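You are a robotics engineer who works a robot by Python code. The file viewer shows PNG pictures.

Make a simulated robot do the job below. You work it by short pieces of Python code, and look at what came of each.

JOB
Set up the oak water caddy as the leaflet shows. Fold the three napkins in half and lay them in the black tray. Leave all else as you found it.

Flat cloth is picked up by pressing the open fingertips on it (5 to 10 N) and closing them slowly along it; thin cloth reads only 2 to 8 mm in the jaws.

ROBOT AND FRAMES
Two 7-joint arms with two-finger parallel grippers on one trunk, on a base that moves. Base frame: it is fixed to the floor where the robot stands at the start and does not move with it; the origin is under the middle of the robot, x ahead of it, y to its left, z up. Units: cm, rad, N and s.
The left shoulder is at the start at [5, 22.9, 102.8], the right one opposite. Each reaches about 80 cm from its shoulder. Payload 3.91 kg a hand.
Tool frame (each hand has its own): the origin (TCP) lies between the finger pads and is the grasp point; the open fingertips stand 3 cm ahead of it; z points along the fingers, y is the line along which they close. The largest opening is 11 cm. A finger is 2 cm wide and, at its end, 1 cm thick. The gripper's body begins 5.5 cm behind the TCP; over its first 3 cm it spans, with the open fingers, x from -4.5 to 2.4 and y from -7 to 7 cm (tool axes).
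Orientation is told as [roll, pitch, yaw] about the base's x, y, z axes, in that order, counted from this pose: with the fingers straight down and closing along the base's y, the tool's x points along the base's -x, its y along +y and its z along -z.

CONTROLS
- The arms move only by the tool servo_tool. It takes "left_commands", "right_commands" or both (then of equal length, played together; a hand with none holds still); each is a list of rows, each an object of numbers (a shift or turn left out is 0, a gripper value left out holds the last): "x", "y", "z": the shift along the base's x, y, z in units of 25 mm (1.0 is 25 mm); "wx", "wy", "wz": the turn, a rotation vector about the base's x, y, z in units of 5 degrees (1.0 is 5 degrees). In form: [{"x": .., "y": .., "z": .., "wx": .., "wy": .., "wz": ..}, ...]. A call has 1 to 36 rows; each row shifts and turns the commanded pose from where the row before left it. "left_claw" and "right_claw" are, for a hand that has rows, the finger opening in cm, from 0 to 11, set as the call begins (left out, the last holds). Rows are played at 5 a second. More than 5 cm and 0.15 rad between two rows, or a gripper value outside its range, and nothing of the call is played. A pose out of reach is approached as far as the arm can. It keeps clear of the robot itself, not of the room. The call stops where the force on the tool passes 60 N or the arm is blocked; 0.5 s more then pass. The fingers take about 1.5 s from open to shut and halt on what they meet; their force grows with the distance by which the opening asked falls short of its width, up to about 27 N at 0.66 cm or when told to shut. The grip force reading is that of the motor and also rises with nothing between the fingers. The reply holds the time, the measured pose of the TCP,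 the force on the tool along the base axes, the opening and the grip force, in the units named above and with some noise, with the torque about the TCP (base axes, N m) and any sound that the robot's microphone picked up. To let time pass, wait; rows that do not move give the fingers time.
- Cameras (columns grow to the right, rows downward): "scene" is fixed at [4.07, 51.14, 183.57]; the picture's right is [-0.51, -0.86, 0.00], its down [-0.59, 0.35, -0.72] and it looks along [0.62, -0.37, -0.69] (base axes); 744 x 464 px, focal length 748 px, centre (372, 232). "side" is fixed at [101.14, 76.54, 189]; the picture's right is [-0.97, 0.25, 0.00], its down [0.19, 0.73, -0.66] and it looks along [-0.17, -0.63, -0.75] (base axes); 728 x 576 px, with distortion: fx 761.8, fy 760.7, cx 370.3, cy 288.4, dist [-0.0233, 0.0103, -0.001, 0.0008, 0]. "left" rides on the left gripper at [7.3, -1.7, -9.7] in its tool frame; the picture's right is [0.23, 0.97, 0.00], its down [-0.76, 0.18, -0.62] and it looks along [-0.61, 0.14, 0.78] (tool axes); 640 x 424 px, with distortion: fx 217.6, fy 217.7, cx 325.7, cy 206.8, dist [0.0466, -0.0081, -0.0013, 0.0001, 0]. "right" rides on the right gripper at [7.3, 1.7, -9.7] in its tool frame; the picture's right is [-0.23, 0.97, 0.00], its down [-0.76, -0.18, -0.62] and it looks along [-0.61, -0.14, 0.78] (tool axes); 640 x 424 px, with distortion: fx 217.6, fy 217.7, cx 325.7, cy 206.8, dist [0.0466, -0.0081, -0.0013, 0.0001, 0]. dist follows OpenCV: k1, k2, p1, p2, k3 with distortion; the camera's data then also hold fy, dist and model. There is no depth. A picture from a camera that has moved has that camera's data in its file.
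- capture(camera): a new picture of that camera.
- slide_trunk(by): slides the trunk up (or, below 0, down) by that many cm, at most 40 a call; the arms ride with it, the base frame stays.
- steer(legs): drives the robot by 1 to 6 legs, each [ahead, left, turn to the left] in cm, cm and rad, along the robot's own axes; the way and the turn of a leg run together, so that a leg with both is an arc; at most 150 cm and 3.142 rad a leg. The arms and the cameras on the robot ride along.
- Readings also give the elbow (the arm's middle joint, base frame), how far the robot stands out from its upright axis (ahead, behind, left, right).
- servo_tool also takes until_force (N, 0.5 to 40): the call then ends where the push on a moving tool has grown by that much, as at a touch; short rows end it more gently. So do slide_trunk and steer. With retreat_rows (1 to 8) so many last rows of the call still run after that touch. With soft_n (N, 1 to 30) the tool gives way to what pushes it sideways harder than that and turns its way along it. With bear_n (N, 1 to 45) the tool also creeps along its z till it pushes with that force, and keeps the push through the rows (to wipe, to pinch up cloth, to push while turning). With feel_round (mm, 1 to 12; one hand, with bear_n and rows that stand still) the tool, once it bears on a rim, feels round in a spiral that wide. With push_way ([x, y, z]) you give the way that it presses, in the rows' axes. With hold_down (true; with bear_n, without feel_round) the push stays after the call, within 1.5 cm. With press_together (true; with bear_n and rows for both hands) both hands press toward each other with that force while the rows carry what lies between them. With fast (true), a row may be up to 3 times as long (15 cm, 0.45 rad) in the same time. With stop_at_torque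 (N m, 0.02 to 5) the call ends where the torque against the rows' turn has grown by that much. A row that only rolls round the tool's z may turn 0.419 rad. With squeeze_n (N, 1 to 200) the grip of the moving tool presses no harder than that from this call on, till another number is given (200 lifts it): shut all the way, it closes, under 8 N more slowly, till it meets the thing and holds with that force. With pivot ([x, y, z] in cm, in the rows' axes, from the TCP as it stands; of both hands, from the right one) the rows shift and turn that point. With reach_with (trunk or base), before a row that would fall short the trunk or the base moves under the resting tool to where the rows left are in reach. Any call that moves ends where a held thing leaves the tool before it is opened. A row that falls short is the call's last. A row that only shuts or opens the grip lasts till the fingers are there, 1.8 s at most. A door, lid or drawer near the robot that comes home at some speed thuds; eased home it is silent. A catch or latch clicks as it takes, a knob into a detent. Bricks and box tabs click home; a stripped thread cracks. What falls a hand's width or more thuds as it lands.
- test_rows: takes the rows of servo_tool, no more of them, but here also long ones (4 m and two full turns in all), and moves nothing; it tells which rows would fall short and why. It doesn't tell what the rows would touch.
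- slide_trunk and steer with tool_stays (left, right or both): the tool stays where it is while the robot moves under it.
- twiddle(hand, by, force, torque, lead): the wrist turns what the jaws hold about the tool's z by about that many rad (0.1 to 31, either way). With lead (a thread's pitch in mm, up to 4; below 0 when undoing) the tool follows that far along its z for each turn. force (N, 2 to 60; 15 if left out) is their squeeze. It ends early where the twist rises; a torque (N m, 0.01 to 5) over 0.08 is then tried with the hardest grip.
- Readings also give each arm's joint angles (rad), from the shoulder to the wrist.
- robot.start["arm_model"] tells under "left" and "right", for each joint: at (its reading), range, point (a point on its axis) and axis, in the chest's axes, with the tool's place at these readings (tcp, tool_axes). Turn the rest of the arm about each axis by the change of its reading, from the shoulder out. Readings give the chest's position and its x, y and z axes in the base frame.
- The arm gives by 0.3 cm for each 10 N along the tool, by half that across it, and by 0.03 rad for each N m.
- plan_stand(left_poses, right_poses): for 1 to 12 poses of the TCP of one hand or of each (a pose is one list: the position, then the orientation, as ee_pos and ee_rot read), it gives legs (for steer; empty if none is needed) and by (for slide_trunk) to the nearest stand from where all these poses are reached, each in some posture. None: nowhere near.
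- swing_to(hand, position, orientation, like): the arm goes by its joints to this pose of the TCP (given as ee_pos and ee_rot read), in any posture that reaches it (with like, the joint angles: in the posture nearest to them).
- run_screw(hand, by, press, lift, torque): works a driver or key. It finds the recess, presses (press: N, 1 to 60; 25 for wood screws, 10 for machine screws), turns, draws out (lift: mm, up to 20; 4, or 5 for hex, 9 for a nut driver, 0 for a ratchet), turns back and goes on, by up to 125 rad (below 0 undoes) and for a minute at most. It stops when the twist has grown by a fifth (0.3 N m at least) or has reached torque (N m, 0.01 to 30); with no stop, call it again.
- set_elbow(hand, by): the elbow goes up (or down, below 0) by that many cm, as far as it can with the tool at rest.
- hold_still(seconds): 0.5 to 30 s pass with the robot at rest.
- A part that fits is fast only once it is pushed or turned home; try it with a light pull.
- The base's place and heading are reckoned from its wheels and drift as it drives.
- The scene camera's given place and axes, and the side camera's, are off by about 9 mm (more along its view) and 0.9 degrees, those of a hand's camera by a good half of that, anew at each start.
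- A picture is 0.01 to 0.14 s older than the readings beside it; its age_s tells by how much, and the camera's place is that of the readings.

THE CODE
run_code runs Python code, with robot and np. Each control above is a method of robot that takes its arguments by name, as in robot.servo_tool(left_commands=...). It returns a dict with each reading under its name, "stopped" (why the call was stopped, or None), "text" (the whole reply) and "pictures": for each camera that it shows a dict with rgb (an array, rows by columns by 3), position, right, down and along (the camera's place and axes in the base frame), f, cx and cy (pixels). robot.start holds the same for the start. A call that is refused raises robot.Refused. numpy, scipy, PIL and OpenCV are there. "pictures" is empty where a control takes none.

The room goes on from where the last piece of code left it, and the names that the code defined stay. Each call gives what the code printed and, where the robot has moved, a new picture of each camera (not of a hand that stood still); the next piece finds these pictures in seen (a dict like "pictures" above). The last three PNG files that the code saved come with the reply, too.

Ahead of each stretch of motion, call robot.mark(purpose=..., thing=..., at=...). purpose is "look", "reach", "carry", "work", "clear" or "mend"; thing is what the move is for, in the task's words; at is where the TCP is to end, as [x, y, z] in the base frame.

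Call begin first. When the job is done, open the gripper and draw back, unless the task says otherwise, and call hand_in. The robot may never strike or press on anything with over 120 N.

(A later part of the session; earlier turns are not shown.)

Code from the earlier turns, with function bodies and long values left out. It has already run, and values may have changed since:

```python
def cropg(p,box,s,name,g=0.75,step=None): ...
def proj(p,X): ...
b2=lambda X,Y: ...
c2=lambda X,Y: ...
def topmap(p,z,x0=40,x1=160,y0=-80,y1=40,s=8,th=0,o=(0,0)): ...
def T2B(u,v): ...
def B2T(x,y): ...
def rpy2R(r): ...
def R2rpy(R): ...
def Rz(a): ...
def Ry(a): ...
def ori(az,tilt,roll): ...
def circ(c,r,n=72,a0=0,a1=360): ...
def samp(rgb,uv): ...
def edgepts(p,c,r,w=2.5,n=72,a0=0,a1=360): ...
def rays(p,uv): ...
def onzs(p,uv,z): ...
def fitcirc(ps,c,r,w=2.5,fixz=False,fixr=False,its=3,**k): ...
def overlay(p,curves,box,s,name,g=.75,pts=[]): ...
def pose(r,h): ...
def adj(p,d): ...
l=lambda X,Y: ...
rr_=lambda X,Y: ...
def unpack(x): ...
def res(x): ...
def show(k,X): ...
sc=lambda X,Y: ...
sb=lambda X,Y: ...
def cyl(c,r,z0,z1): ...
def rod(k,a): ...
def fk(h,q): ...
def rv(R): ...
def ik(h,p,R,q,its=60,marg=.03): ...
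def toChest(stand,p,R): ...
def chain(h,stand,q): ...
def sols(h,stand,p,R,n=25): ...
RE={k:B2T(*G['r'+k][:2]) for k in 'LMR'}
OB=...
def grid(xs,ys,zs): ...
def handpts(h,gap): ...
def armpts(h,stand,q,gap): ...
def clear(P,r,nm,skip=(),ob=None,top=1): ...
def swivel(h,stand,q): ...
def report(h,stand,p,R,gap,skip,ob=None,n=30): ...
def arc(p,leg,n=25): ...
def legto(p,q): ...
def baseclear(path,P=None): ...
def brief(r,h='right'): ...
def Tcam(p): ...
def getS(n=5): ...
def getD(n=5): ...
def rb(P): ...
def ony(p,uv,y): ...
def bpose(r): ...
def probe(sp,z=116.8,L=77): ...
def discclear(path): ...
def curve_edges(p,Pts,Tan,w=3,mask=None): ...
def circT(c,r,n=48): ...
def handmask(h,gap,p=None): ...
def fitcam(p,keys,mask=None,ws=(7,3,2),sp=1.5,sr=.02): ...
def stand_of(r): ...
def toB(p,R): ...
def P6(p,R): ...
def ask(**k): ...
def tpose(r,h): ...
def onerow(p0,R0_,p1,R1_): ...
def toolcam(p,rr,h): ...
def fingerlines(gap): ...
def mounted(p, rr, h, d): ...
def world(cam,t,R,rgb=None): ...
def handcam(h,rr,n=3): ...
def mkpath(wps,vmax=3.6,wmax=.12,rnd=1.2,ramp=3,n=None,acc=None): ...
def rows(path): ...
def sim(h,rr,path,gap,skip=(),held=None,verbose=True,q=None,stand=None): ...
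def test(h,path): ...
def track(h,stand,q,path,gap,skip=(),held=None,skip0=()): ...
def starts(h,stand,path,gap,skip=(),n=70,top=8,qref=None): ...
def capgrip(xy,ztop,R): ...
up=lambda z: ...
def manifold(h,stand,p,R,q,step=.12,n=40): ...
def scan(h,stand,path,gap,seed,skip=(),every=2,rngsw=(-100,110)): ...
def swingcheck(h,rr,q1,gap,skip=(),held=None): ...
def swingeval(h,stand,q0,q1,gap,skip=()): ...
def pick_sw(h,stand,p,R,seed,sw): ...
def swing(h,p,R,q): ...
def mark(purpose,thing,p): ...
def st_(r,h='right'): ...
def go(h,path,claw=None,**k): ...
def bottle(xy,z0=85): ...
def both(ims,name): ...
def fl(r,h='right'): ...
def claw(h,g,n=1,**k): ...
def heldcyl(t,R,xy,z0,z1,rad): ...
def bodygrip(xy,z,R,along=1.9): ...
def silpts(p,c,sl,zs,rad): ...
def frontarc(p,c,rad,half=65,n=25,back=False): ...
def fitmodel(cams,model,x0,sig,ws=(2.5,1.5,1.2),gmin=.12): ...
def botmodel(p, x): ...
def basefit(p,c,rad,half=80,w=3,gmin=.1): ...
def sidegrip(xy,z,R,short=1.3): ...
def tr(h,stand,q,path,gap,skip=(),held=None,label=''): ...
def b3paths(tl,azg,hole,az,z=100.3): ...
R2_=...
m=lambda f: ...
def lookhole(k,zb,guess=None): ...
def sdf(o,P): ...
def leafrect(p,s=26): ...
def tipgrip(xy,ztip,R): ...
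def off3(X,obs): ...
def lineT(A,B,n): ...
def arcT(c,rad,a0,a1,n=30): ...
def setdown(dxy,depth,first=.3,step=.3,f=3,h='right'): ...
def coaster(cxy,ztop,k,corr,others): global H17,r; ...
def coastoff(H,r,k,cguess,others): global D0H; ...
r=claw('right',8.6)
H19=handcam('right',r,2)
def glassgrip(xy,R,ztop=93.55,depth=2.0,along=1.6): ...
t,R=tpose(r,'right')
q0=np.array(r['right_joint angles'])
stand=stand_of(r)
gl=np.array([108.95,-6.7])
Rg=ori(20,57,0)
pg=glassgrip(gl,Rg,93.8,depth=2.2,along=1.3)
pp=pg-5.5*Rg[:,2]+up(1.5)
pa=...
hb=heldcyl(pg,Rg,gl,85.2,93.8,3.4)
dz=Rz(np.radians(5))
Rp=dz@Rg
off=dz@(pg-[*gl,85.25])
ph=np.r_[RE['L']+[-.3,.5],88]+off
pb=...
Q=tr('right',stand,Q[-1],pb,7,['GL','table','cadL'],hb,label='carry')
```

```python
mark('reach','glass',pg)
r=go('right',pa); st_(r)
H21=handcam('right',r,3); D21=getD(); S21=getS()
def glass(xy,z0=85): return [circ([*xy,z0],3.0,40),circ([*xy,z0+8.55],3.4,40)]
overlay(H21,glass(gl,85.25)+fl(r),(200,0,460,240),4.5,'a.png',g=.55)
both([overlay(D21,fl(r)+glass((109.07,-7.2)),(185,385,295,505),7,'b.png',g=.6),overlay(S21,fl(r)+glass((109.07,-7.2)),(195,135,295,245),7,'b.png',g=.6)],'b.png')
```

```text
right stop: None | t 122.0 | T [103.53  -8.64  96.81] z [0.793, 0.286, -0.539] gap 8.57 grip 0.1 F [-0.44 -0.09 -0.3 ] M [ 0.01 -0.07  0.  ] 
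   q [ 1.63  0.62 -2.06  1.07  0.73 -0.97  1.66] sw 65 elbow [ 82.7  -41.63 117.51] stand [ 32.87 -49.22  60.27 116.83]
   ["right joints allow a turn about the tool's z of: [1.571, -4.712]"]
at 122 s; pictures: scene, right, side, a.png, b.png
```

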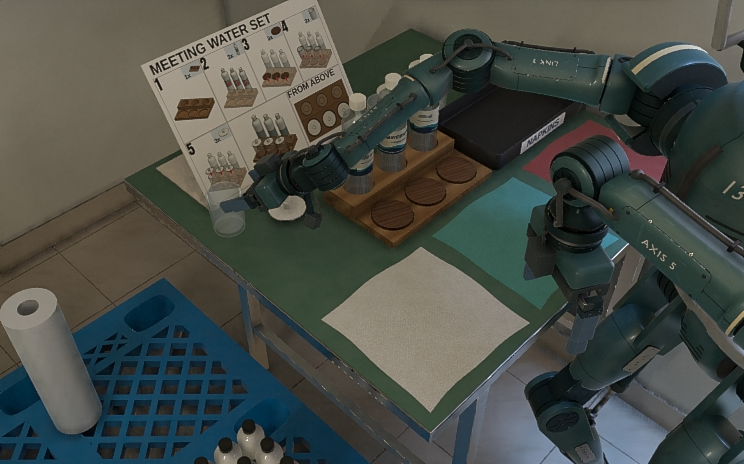

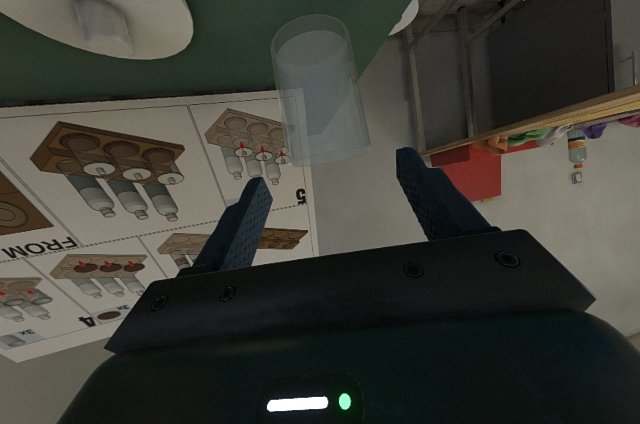

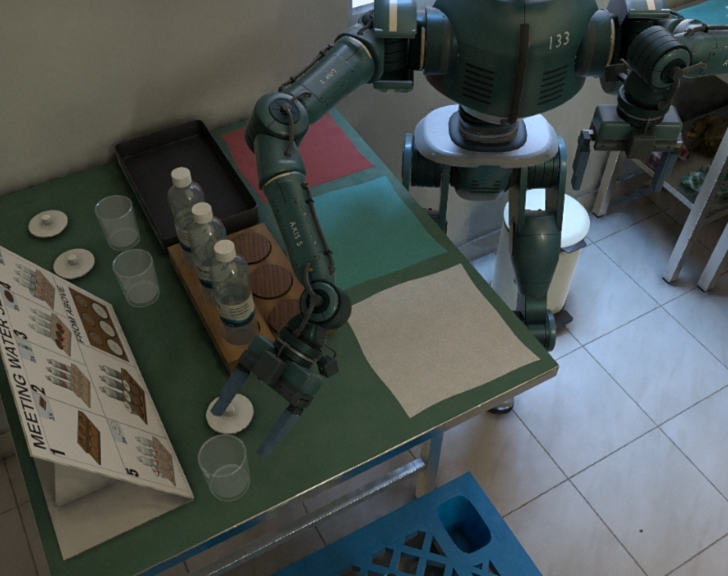

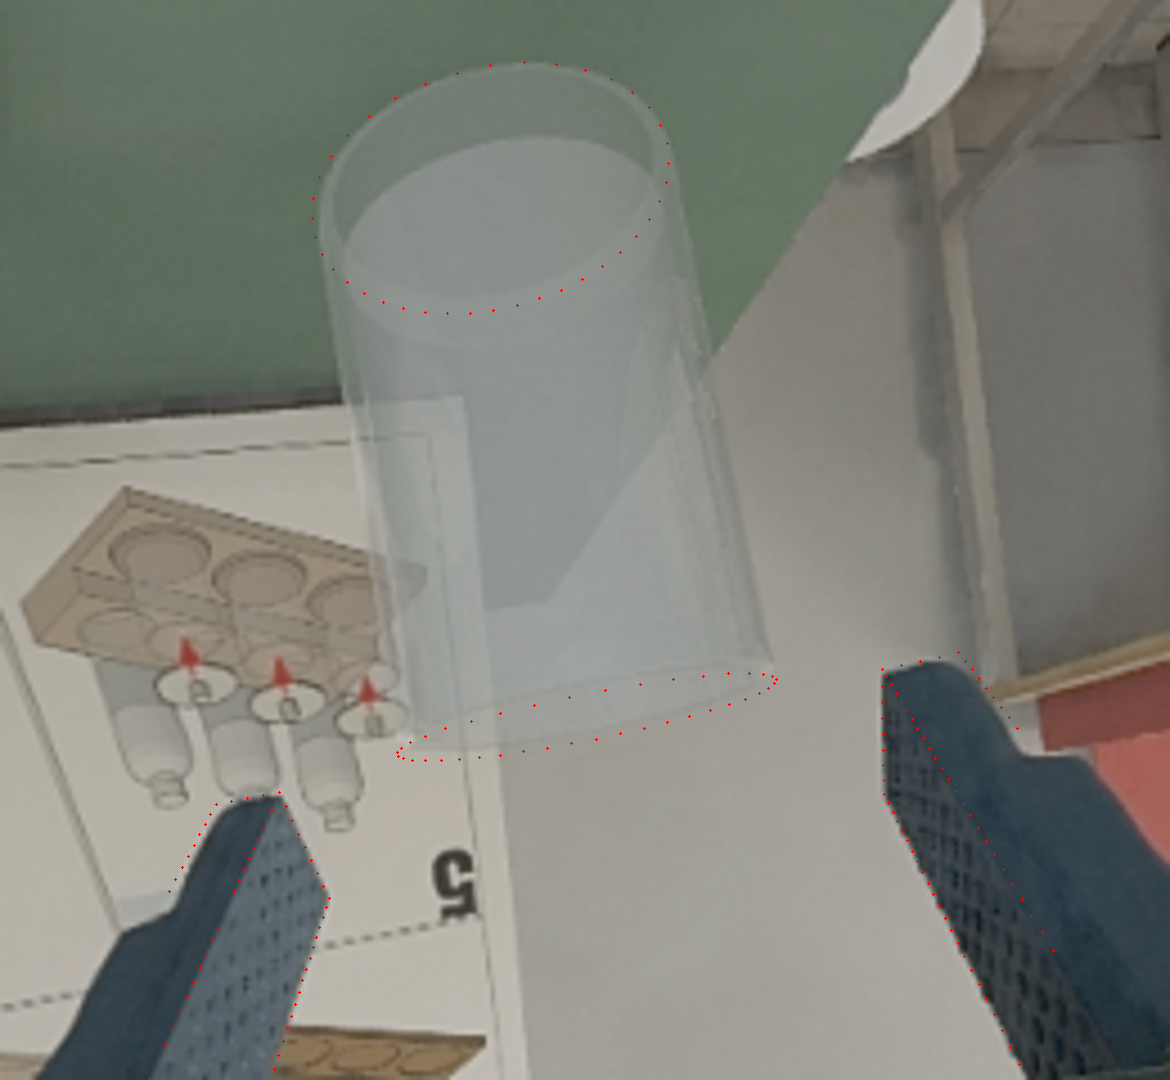

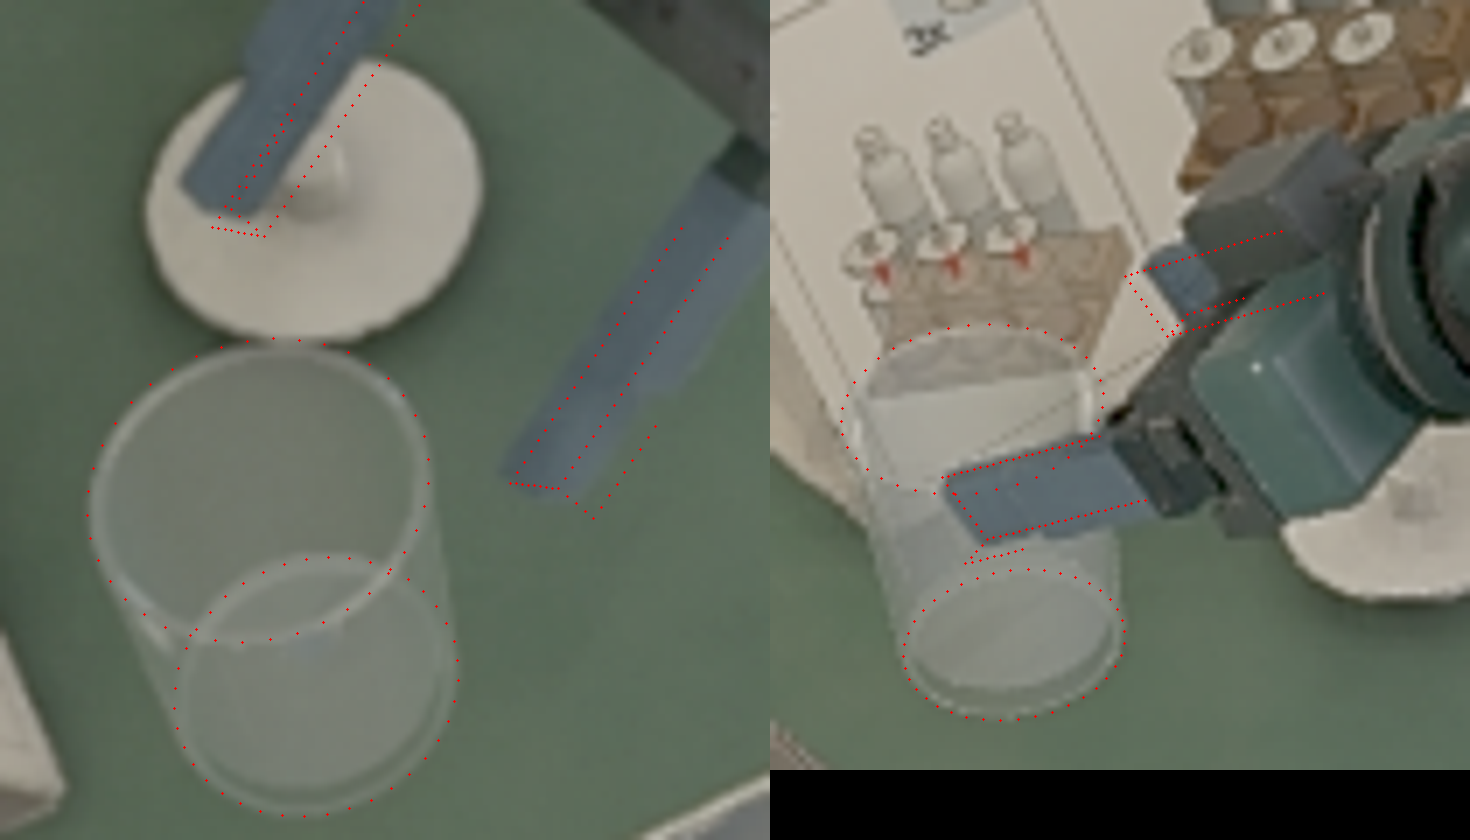

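```python
gl=np.array([108.97,-6.64]); pg=glassgrip(gl,Rg,93.65,depth=2.2,along=1.3)
r=go('right',mkpath([tpose(r,'right'),(pg-2.5*Rg[:,2]+up(.3),Rg),(pg,Rg)],vmax=1.8)); st_(r)
r=claw('right',0,squeeze_n=15); st_(r); tg,Rg_=tpose(r,'right')
assert 6.1<r['right_finger_gap']<7
H22=handcam('right',r,2)
dz=Rz(np.radians(5)); Rp=dz@Rg_; off=dz@(tg-[*gl,85.2]); ph=np.r_[RE['L']+[-.3,.5],88]+off
pb=mkpath([(tg,Rg_),(tg+[-1,-.3,5.5],Rg_),(np.array([90,-14,99.5]),Rg_),(np.array([84.8,-25,98.5]),Rp),(ph,Rp)],vmax=2.7,ramp=4)
mark('carry','glass',ph-up(1))
r=go('right',pb); st_(r)
H23=handcam('right',r,3)
def lookglass(k,zb,H=None):
    Dn,Sn=getD(),getS(); c=np.r_[RE[k],88]; u,v=proj(Dn,c)[0].astype(int); u2,v2=proj(Sn,c)[0].astype(int)
    cur=[circ([*RE[k],86.95],3.97,50),circ([*RE[k],zb],2.97,40),circ([*RE[k],zb+8.5],3.33,40)]
    both([overlay(Dn,cur,(u-42,v-62,u+36,v+32),9,'b.png',g=.6),overlay(Sn,cur,(u2-36,v2-62,u2+36,v2+32),9,'b.png',g=.6)],'b.png'); return Dn,Sn
both([cropg(H22,(220,0,440,260),3,'a.png',g=.55),cropg(H23,(220,0,440,260),3,'a.png',g=.55)],'a.png')
D23,S23=lookglass('L',87.9)
```

```text
right stop: None | t 123.6 | T [107.95  -7.    92.16] z [0.787, 0.29, -0.545] gap 8.57 grip 0.0 F [ 0.05 -0.22  0.1 ] M [0.01 0.01 0.02] 
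   q [ 1.45  0.46 -2.01  0.59  0.82 -0.73  1.48] sw 64 elbow [ 79.74 -37.57 112.49] stand [ 32.87 -49.21  60.27 116.83]
   ["right joints allow a turn about the tool's z of: [1.571, -4.538]"]
right stop: None | t 125.0 | T [107.98  -7.03  92.15] z [0.787, 0.291, -0.545] gap 6.66 grip 13.1 F [ 0.14 -0.24 -0.1 ] M [ 0.03 -0.02  0.05] 
   q [ 1.45  0.46 -2.01  0.6   0.82 -0.73  1.48] sw 64 elbow [ 79.71 -37.66 112.52] stand [ 32.88 -49.21  60.27 116.83]
   ['left_mean force: [-0.04, 0.32, 0.93]', 'right_mean force: [0.07, -0.4, -0.19]', "right joints allow a turn about the tool's z of: [1.571, -4.538]"]
right stop: None | t 129.5 | T [ 86.66 -30.16  94.91] z [0.758, 0.353, -0.549] gap 6.66 grip 12.5 F [-0.08 -0.29 -2.1 ] M [ 0.02 -0.01  0.03] 
   q [ 1.68  1.26 -2.16  2.31  0.27 -1.49  1.97] sw 75 elbow [ 85.98 -60.95 117.  ] stand [ 32.88 -49.19  60.27 116.93]
   ["right joints allow a turn about the tool's z of: [1.047, -5.061]"]
at 129 s; pictures: scene, right, side, a.png, b.png
```

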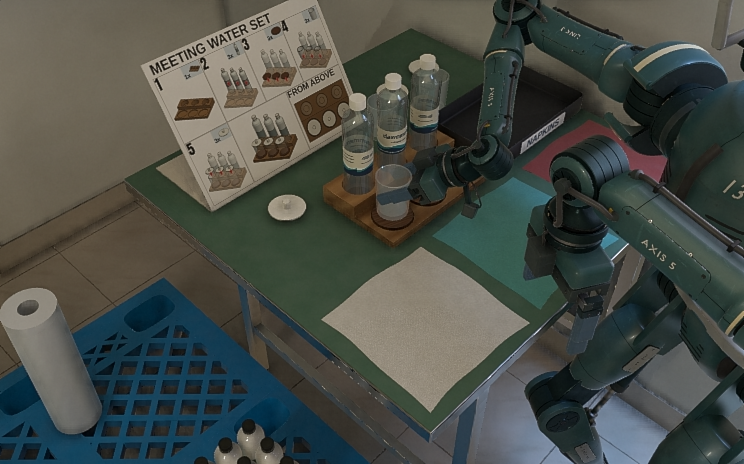

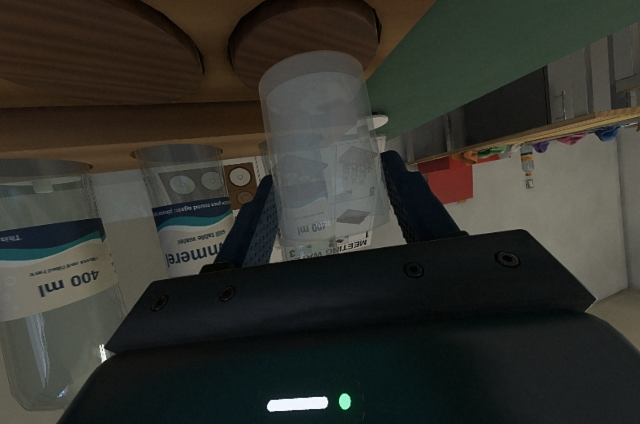

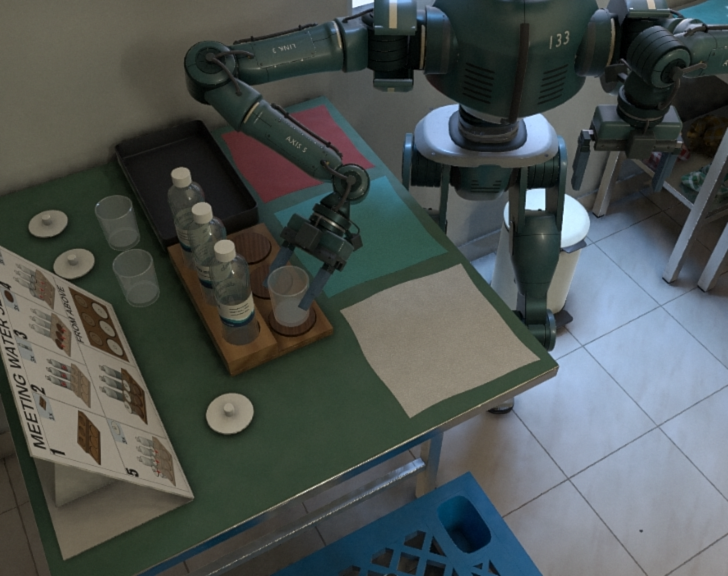

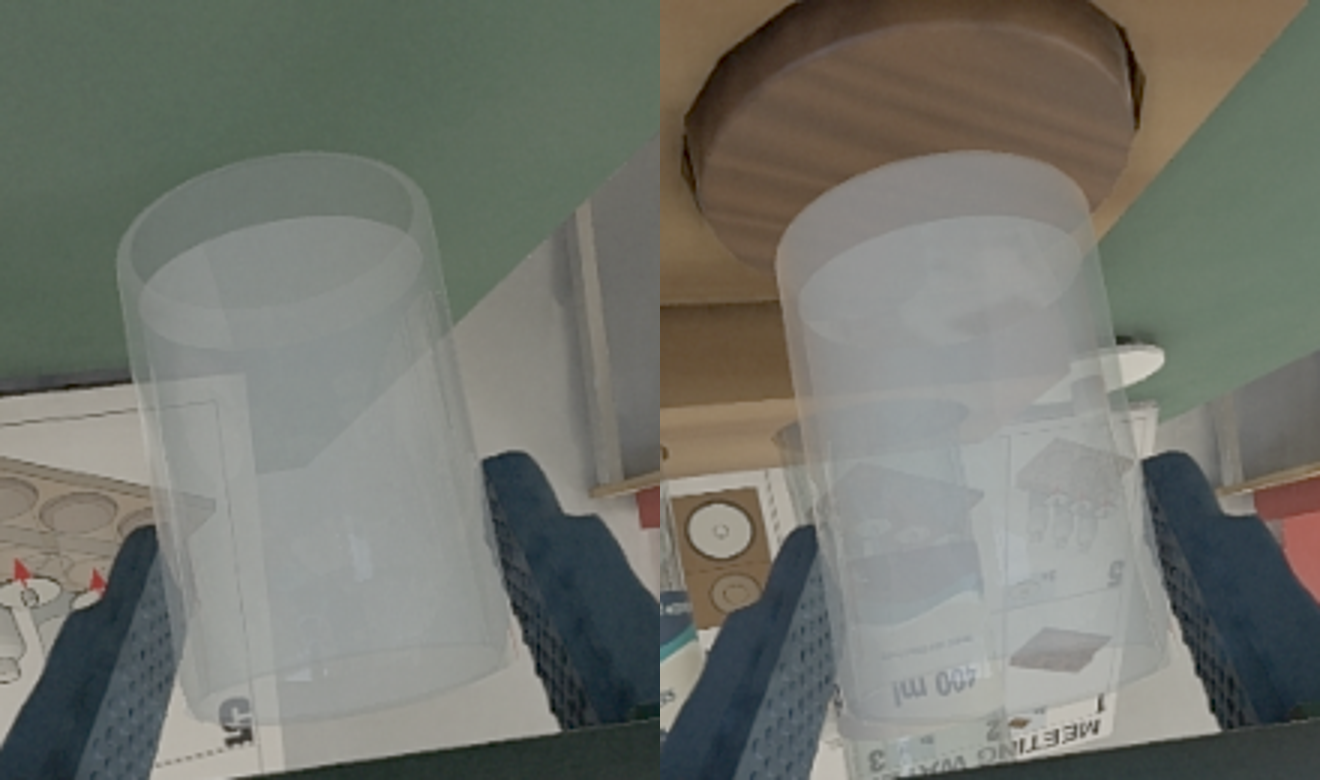

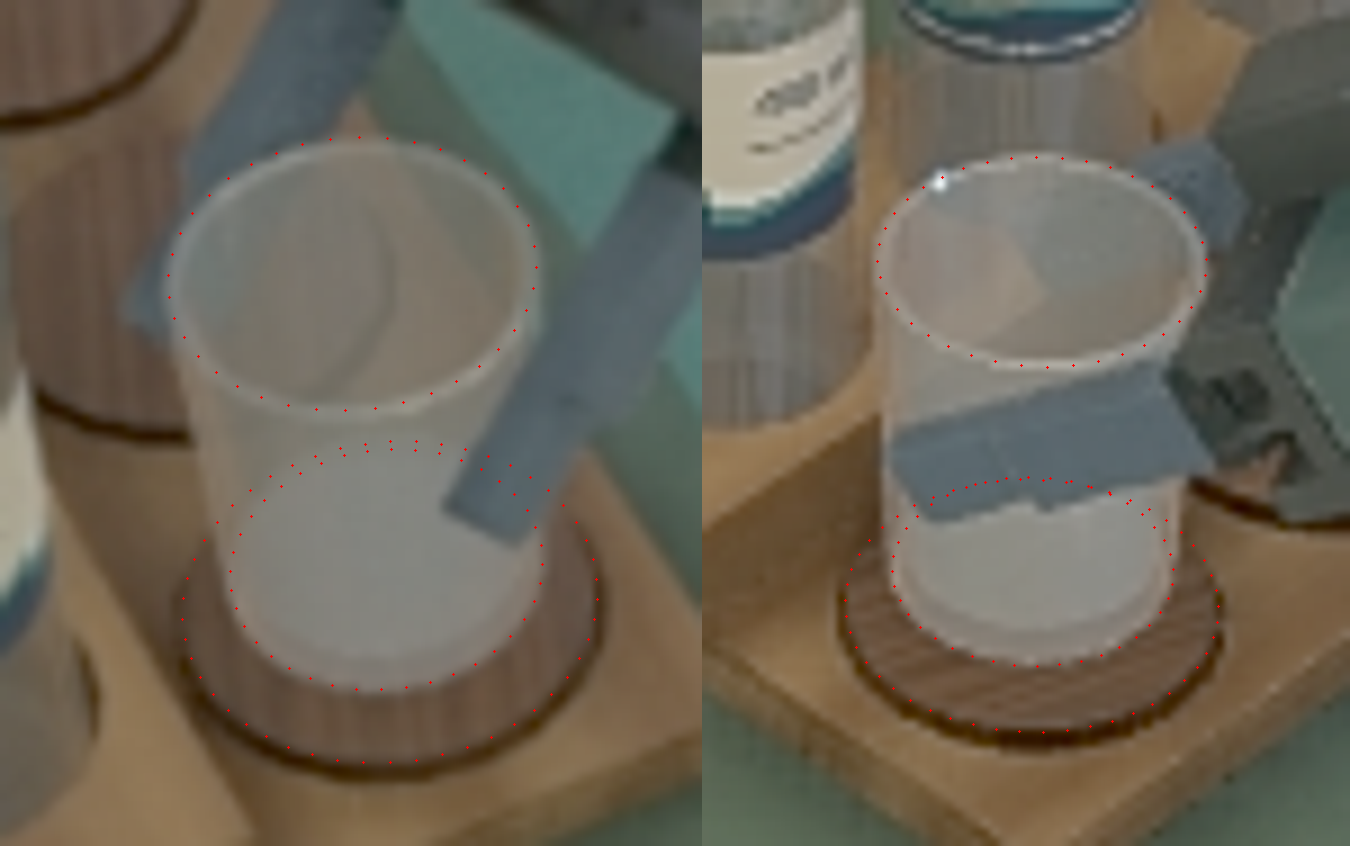

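```python
r=setdown([0,0],1.5,f=2.5)
OB['GL']=('cyl',*RE['L'],3.4,87,95.5)
t,R=tpose(r,'right'); q0=np.array(r['right_joint angles']); stand=stand_of(r)
CORR=np.array([-.35,.6])
gr=np.array([107.61,-64.32])+CORR; gm=np.array([108.78,-49.08])+CORR
Rg=ori(0,10,0); pg=glassgrip(gr,Rg,93.65,depth=1.6,along=1.6)
pa=mkpath([(t,R),(t+[-2,-.8,5.5],R),(np.array([85,-45,103]),ori(18,34,0)),(np.array([93,-61,102]),ori(6,16,0)),(pg+[-1.5,0,7],Rg),(pg+up(5),Rg)],vmax=3.4)
Q=tr('right',stand,q0,pa,8.2,label='reach GR')
Q=tr('right',stand,Q[-1],mkpath([pa[-1],(pg,Rg)]),8.6,['GR'],label='down')
def gcarry(tg,Rg_,gxy,k,azp,via):
    azg=np.degrees(np.arctan2(Rg_[1,2],Rg_[0,2])); m=lambda a_:Rz(np.radians(a_-azg))@Rg_; off=lambda a_:Rz(np.radians(a_-azg))@(tg-[*gxy,85.15])
    ph=np.r_[RE[k]+[-.33,.62],88]+off(azp)
    return mkpath([(tg,Rg_),(tg+up(5.5),Rg_)]+[(np.array(p,float)+off(a_),m(a_)) for p,a_ in via]+[(ph+[-.3,-1,2],m(azp)),(ph,m(azp))],vmax=2.8,ramp=4)
pb=gcarry(pg,Rg,gr,'M',25,[((95,-61.5,91.5),8),((86,-54,91.3),20)])
Q=tr('right',stand,Q[-1],pb,6.7,['GR','table','cadL'],heldcyl(pg,Rg,gr,85.1,93.6,3.4),label='carry')
OB2=dict(OB); OB['GR']=('cyl',*RE['M'],3.4,87,95.5)
t2,R2_=pb[-1]; t2=t2-up(1)
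Rg2=ori(32,4,0); pg2=glassgrip(gm,Rg2,93.65,depth=1.6,along=1.6)
pa2=mkpath([(t2,R2_),(t2+up(5),R2_),(np.array([85,-53,102]),ori(20,10,0)),(np.array([96,-63,102]),ori(25,8,0)),(np.array([107.5,-59,101]),Rg2),(pg2+up(6),Rg2),(pg2+up(5),Rg2)],vmax=3.4)
Q=tr('right',stand,Q[-1],pa2,8.2,label='reach GM')
Q=tr('right',stand,Q[-1],mkpath([pa2[-1],(pg2,Rg2)]),8.6,['GM'],label='down')
print(clear(*armpts('right',stand,Q[-1],8.6),['GM'],top=5))
OB=OB2
```

```text
right stop: stopped in row 5 (right hand): the force on the tool changed by as much as was asked; the commanded pose now lies on the row's line, as far along as the tool got | t 130.9 | T [ 86.65 -30.15  94.12] z [0.759, 0.353, -0.548] gap 6.66 grip 13.2 F [ 0.05 -0.22 -0.1 ] M [ 0.02 -0.05  0.04] 
   q [ 1.66  1.25 -2.17  2.3   0.25 -1.48  1.99] sw 74 elbow [ 85.97 -60.58 116.8 ] stand [ 32.87 -49.2   60.27 116.9 ]
   ["right joints allow a turn about the tool's z of: [1.047, -5.061]"]
went down 0.789999999999992
reach GR FAIL
Traceback (most recent call last):
  File "code73", line 10, in <module>
    Q=tr('right',stand,Q[-1],mkpath([pa[-1],(pg,Rg)]),8.6,['GR'],label='down')
                       ~^^^^
TypeError: 'NoneType' object is not subscriptable
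at 131 s; pictures: scene, right, side
```

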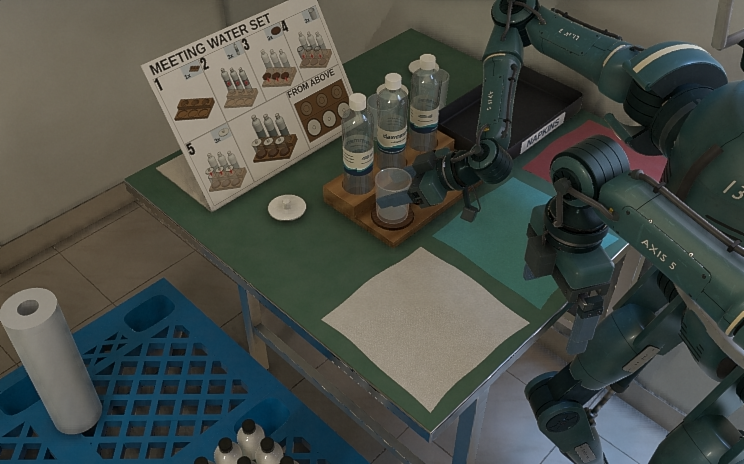

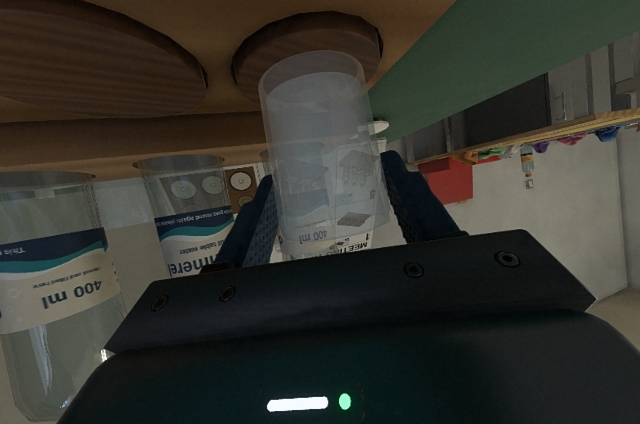

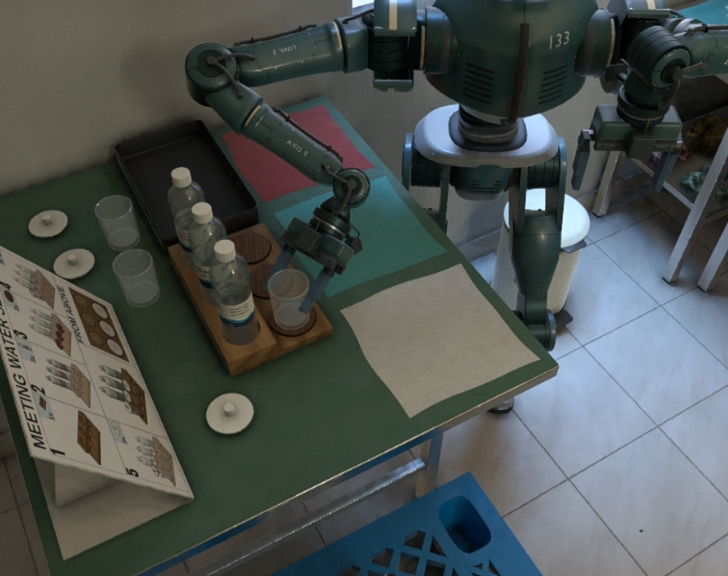

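```python
pa=mkpath([(t,R),(t+[-1.5,-.6,5.5],R),(np.array([86.5,-38,104]),ori(20,28,0)),(np.array([87,-52,103]),ori(12,10,0)),(np.array([97,-63,102]),ori(3,8,0)),(pg+[-1.5,0,7],Rg),(pg+up(5),Rg)],vmax=3.4)
Q=tr('right',stand,q0,pa,8.2,label='reach GR')
Q=tr('right',stand,Q[-1],mkpath([pa[-1],(pg,Rg)]),8.6,['GR'],label='down')
def gcarry(tg,Rg_,gxy,k,azp,via,azg):
    m=lambda a_:Rz(np.radians(a_-azg))@Rg_; off=lambda a_:Rz(np.radians(a_-azg))@(tg-[*gxy,85.15])
    ph=np.r_[RE[k]+[-.33,.62],88]+off(azp)
    return mkpath([(tg,Rg_),(tg+up(5.5),Rg_)]+[(np.array(p,float)+off(a_),m(a_)) for p,a_ in via]+[(ph+[-.3,-1,2],m(azp)),(ph,m(azp))],vmax=2.8,ramp=4)
pb=gcarry(pg,Rg,gr,'M',25,[((95,-61.5,91.5),8),((86.5,-53,91.3),20)],0)
Q=tr('right',stand,Q[-1],pb,6.7,['GR','table','cadL'],heldcyl(pg,Rg,gr,85.1,93.6,3.4),label='carry')
OB2=dict(OB); OB['GR']=('cyl',*RE['M'],3.4,87,95.5)
t2,R2_=pb[-1]; t2=t2-up(1)
Rg2=ori(32,4,0); pg2=glassgrip(gm,Rg2,93.65,depth=1.6,along=1.6)
pa2=mkpath([(t2,R2_),(t2+up(5),R2_),(np.array([86,-53,102]),ori(20,10,0)),(np.array([96,-63,102]),ori(25,8,0)),(np.array([107.5,-59,101]),Rg2),(pg2+up(6),Rg2),(pg2+up(5),Rg2)],vmax=3.4)
Q=tr('right',stand,Q[-1],pa2,8.2,label='reach GM')
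Q=tr('right',stand,Q[-1],mkpath([pa2[-1],(pg2,Rg2)]),8.6,['GM'],label='down')
print(clear(*armpts('right',stand,Q[-1],8.6),['GM'],top=5))
OB=OB2
```

```text
reach GR mg 0.08 sp 0.19 21 rows; ik err 0.000 end q [ 2.08  1.92 -1.83  1.41  1.28 -1.61  0.54] sw 105 elbow [ 77.42 -77.43 112.15] [(0.1, 'GL', 'finger', 2), (2.1, 'GR', 'finger', 21), (2.5, 'B2', 'finger', 14), (3.7, 'B3', 'finger', 0)]
down mg 0.40 sp 0.06 4 rows; ik err 0.000 end q [ 2.07  1.94 -1.98  1.4   1.3  -1.46  0.55] sw 99 elbow [ 77.06 -77.7  111.68] [(4.7, 'tray', 'finger', 4), (5.1, 'GM', 'finger', 3), (5.6, 'table', 'finger', 4), (6.6, 'B2', 'body', 2)]
carry mg 0.21 sp 0.13 21 rows; ik err 0.000 end q [ 2.04  1.6  -2.09  2.13  1.37 -1.46  1.16] sw 89 elbow [ 82.77 -70.58 116.39] [(1.1, 'GL', 'finger', 21), (1.4, 'tray', 'held', 5), (2.1, 'cadH', 'held', 20), (2.6, 'B2', 'body', 9)]
reach GM mg 0.12 sp 0.16 20 rows; ik err 0.000 end q [ 2.04  1.51 -2.06  1.21  1.59 -1.49  0.19] sw 88 elbow [ 83.88 -68.21 117.76] [(-0.7, 'B2', 'cam', 20), (0.0, 'GR', 'finger', 0), (0.6, 'GL', 'finger', 0), (2.1, 'GM', 'finger', 20)]
down mg 0.44 sp 0.06 4 rows; ik err 0.000 end q [ 1.94  1.49 -2.13  1.2   1.65 -1.34  0.19] sw 80 elbow [ 84.05 -67.82 117.39] [(-1.8, 'B2', 'cam', 3), (3.7, 'B1', 'body', 3), (3.9, 'cadH', 'finger', 4), (5.5, 'leaf', 'finger', 4)]
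[(-1.8, 'B2', 'cam'), (3.7, 'B1', 'body'), (3.9, 'cadH', 'finger'), (5.5, 'leaf', 'finger'), (5.6, 'table', 'finger')]
at 131 s; pictures: none, as the robot has not moved
```

```python
OFFS={'right':np.array([.33,-.6,-.1]),'left':np.zeros(3)}
_armpts=armpts
def armpts(h,stand,q,gap):
    P,rad,nm=_armpts(h,stand,q,gap); return P+OFFS[h],rad,nm
pa=mkpath([(t,R),(t+[-1.5,-.6,8.5],R),(np.array([86.5,-38,105]),ori(20,28,0)),(np.array([87,-53,103]),ori(12,10,0)),(np.array([97,-63,102]),ori(3,8,0)),(pg+[-1.5,0,7],Rg),(pg+up(5),Rg)],vmax=3.4)
Q=tr('right',stand,q0,pa,8.2,label='reach GR')
Q=tr('right',stand,Q[-1],mkpath([pa[-1],(pg,Rg)]),8.6,['GR'],label='down')
pb=gcarry(pg,Rg,gr,'M',35,[((95,-61.5,91.5),10),((86.5,-53,91.3),28)],0)
Q=tr('right',stand,Q[-1],pb,7.9,['GR','table','cadL'],heldcyl(pg,Rg,gr,85.1,93.6,3.4),label='carry')
OB2=dict(OB); OB['GR']=('cyl',*RE['M'],3.4,87,95.5)
t2,R2_=pb[-1]; t2=t2-up(1)
Rg2=ori(55,0,0); pg2=glassgrip(gm,Rg2,93.65,depth=1.6,along=1.6)
pa2=mkpath([(t2,R2_),(t2+up(8),R2_),(np.array([85.5,-54,102.5]),ori(35,8,0)),(np.array([96,-63.5,102]),ori(45,4,0)),(np.array([110,-60,101]),Rg2),(pg2+[1,-1,6],Rg2),(pg2+up(5),Rg2)],vmax=3.4)
Q=tr('right',stand,Q[-1],pa2,7.9,label='reach GM')
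Q=tr('right',stand,Q[-1],mkpath([pa2[-1],(pg2,Rg2)]),8.6,['GM'],label='down')
pb2=gcarry(pg2,Rg2,gm,'R',33,[((110,-60,91),55),((97,-63.5,91.7),47),((86,-59,91.7),35)],55)
Q=tr('right',stand,Q[-1],pb2,7.9,['GM','table','cadL'],heldcyl(pg2,Rg2,gm,85.1,93.6,3.4),label='carry')
OB=OB2
```

```text
reach GR mg 0.07 sp 0.18 22 rows; ik err 0.000 end q [ 2.09  1.92 -1.84  1.41  1.27 -1.61  0.54] sw 106 elbow [ 77.43 -77.41 112.07] [(0.6, 'GL', 'finger', 0), (2.2, 'GR', 'finger', 22), (2.9, 'B2', 'finger', 15), (3.1, 'wall', 'elbow', 16)]
down mg 0.40 sp 0.06 4 rows; ik err 0.000 end q [ 2.08  1.94 -1.98  1.4   1.29 -1.46  0.55] sw 99 elbow [ 77.05 -77.68 111.59] [(5.0, 'tray', 'finger', 4), (5.5, 'table', 'finger', 4), (5.6, 'GM', 'finger', 3), (6.2, 'wall', 'elbow', 3)]
carry mg 0.21 sp 0.13 21 rows; ik err 0.000 end q [ 2.05  1.62 -2.1   2.13  1.38 -1.44  0.97] sw 89 elbow [ 82.49 -71.09 116.09] [(1.4, 'tray', 'held', 5), (1.8, 'GL', 'finger', 21), (1.9, 'cadH', 'held', 21), (2.1, 'wall', 'elbow', 10)]
reach GM mg 0.06 sp 0.19 22 rows; ik err 0.000 end q [ 1.99  1.45 -2.05  1.12  1.64 -1.54 -0.25] sw 85 elbow [ 84.46 -66.63 118.35] [(0.5, 'GR', 'finger', 0), (1.8, 'GL', 'finger', 0), (2.1, 'B2', 'body', 21), (2.2, 'B1', 'body', 0)]
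down mg 0.46 sp 0.06 4 rows; ik err 0.000 end q [ 1.88  1.43 -2.1   1.11  1.71 -1.39 -0.25] sw 77 elbow [ 84.65 -66.17 117.76] [(2.1, 'B2', 'body', 0), (3.0, 'cadH', 'finger', 4), (3.9, 'leaf', 'finger', 4), (4.9, 'B1', 'body', 0)]
carry mg 0.03 sp 0.15 24 rows; ik err 0.000 end q [ 2.15  1.9  -2.07  2.12  1.45 -1.72  0.73] sw 100 elbow [ 77.92 -76.72 111.44] [(1.1, 'B2', 'body', 23), (1.3, 'tray', 'held', 20), (1.4, 'GR', 'finger', 24), (2.1, 'cadH', 'held', 24)]
at 131 s; pictures: none, as the robot has not moved
```

```python
test('right',pa)
mark('clear','glass',t+up(8))
r=claw('right',8.4); st_(r)
mark('reach','glass',pg)
r=go('right',pa); st_(r)
H24=handcam('right',r,3)
def glass(xy,z0=85): return [circ([*xy,z0],2.95,40),circ([*xy,z0+8.5],3.33,40)]
x,e=fitcirc([H24],np.r_[gr,93.6],3.33,w=7,fixr=True); print(x,e)
overlay(H24,glass(gr,85.1)+[circ(x[:3],3.33,30)]+fl(r),(200,0,460,240),4.5,'a.png',g=.55)
```

```text
test: every row is in reach
right stop: None | t 131.4 | T [ 86.65 -30.15  94.12] z [0.759, 0.353, -0.548] gap 8.36 grip 0.0 F [-0.08 -0.7  -0.4 ] M [ 0.07 -0.05  0.08] 
   q [ 1.66  1.25 -2.17  2.3   0.25 -1.48  1.99] sw 74 elbow [ 85.97 -60.58 116.8 ] stand [ 32.87 -49.2   60.27 116.91]
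   ['left_mean force: [-0.08, 0.08, 0.85]', 'right_mean force: [0.1, -0.52, -0.23]', "right joints allow a turn about the tool's z of: [1.047, -5.061]"]
right stop: None | t 136.3 | T [106.96 -63.75  98.69] z [0.172, 0.0, -0.985] gap 8.36 grip 0.0 F [ 0.27 -0.17  0.  ] M [0.03 0.02 0.  ] 
   q [ 1.73  1.9  -1.65  1.41  1.42 -1.49  0.56] sw 95 elbow [ 77.33 -78.03 115.5 ] stand [ 32.86 -49.19  60.27 116.91]
   ["right joints allow a turn about the tool's z of: [2.443, -3.491]"]
[107.36 -63.7   93.78   3.33] 0.0076841947604431304
at 136 s; pictures: scene, right, side, a.png
```

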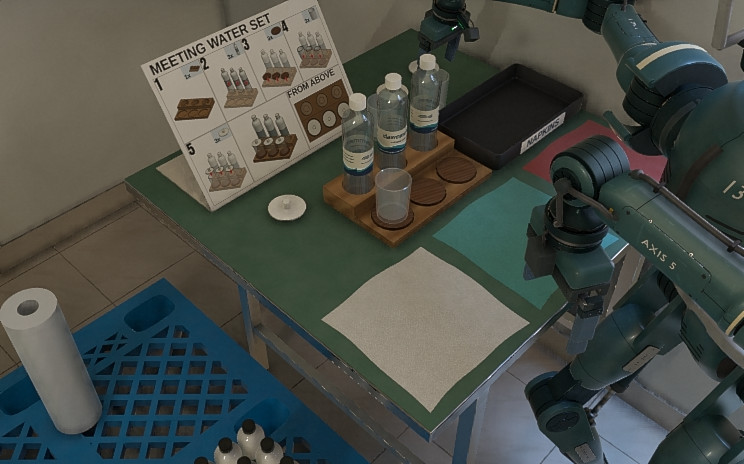

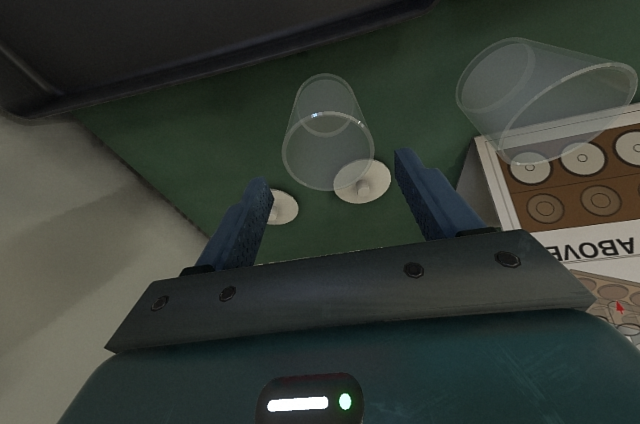

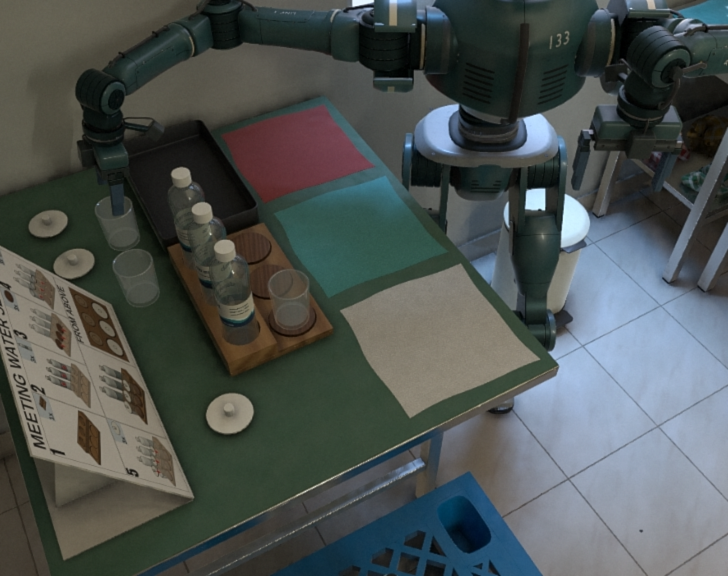

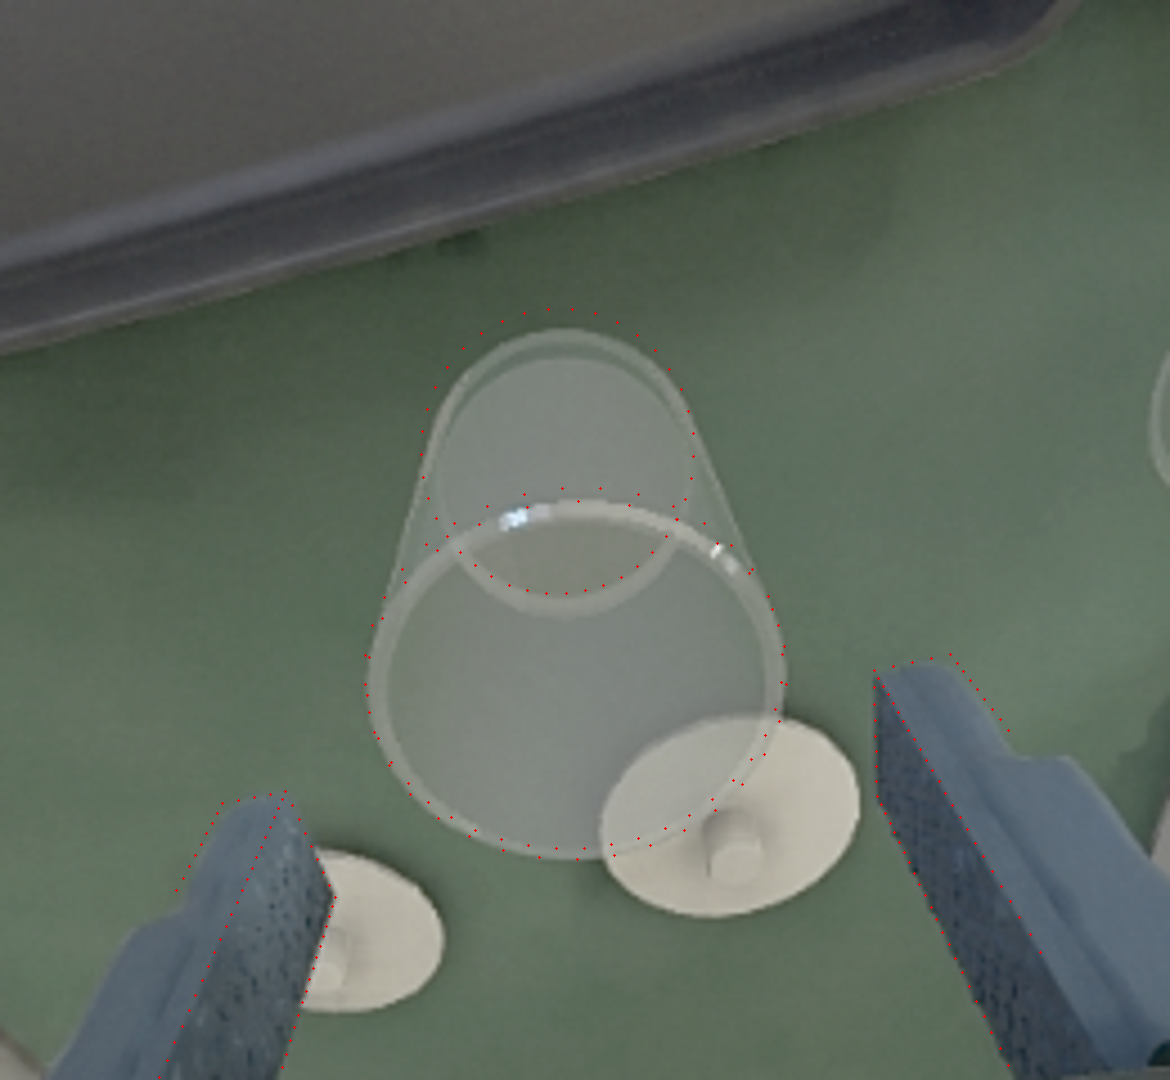

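```python
gr=np.array([107.42,-63.7]); pg=glassgrip(gr,Rg,93.7,depth=1.0,along=.6)
r=go('right',mkpath([tpose(r,'right'),(pg+up(3),Rg),(pg,Rg)],vmax=1.8)); st_(r)
r=claw('right',0); st_(r); tg,Rg_=tpose(r,'right')
assert 6.1<r['right_finger_gap']<7
H22=handcam('right',r,2)
pb=gcarry(tg+0,Rg_,gr,'M',35,[((96,-61.5,92),10),((87,-54,91.5),28)],0)
pb=mkpath([(tg,Rg_),(tg+[.3,0,7],Rg_)]+[pb[len(pb)//2],pb[int(len(pb)*.68)],pb[-4],pb[-1]],vmax=2.8,ramp=4)
sim('right',r,pb,6.7,['GR','table','cadL'],heldcyl(tg,Rg_,gr,85.1,93.6,3.4)); test('right',pb)
mark('carry','glass',pb[-1][0]-up(1))
r=go('right',pb); st_(r)
H23=handcam('right',r,3)
both([cropg(H22,(220,20,440,280),3,'a.png',g=.55),cropg(H23,(220,20,440,280),3,'a.png',g=.55)],'a.png')
D23,S23=lookglass('M',87.9)
```

```text
right stop: None | t 138.2 | T [107.39 -63.69  93.26] z [0.173, 0.002, -0.985] gap 8.36 grip 0.1 F [-0.05 -0.19  0.  ] M [ 0.03 -0.01  0.  ] 
   q [ 1.77  1.89 -1.85  1.37  1.44 -1.32  0.57] sw 87 elbow [ 77.63 -77.62 115.1 ] stand [ 32.88 -49.2   60.27 117.19]
   ["right joints allow a turn about the tool's z of: [2.443, -3.491]"]
right stop: None | t 139.5 | T [107.34 -63.69  93.25] z [0.173, 0.002, -0.985] gap 6.73 grip 13.4 F [ 0.36 -1.02  0.2 ] M [0.03 0.01 0.02] 
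   q [ 1.76  1.89 -1.85  1.38  1.44 -1.32  0.57] sw 87 elbow [ 77.62 -77.71 115.08] stand [ 32.88 -49.2   60.27 117.18]
   ['left_mean force: [0.13, 0.07, 0.54]', 'right_mean force: [0.45, -0.45, 0.19]', "right joints allow a turn about the tool's z of: [2.443, -3.491]"]
21 rows; ik err 0.000 end q [ 1.74  1.61 -1.82  2.12  1.38 -1.41  0.97] sw 88 elbow [ 82.6  -70.93 116.82] [(1.2, 'B2', 'body', 9), (1.3, 'wall', 'elbow', 11), (1.9, 'GL', 'finger', 21), (1.9, 'cadH', 'held', 21)]
test: every row is in reach
right stop: None | t 144.0 | T [ 87.61 -39.11  96.11] z [0.14, 0.1, -0.985] gap 6.73 grip 13.7 F [-0.1  -0.39 -2.  ] M [ 0.04 -0.01  0.01] 
   q [ 1.68  1.61 -1.75  2.12  1.39 -1.41  0.96] sw 88 elbow [ 82.57 -70.94 116.7 ] stand [ 32.89 -49.19  60.27 117.02]
   ["right joints allow a turn about the tool's z of: [1.92, -3.84]"]
at 144 s; pictures: scene, right, side, a.png, b.png
```

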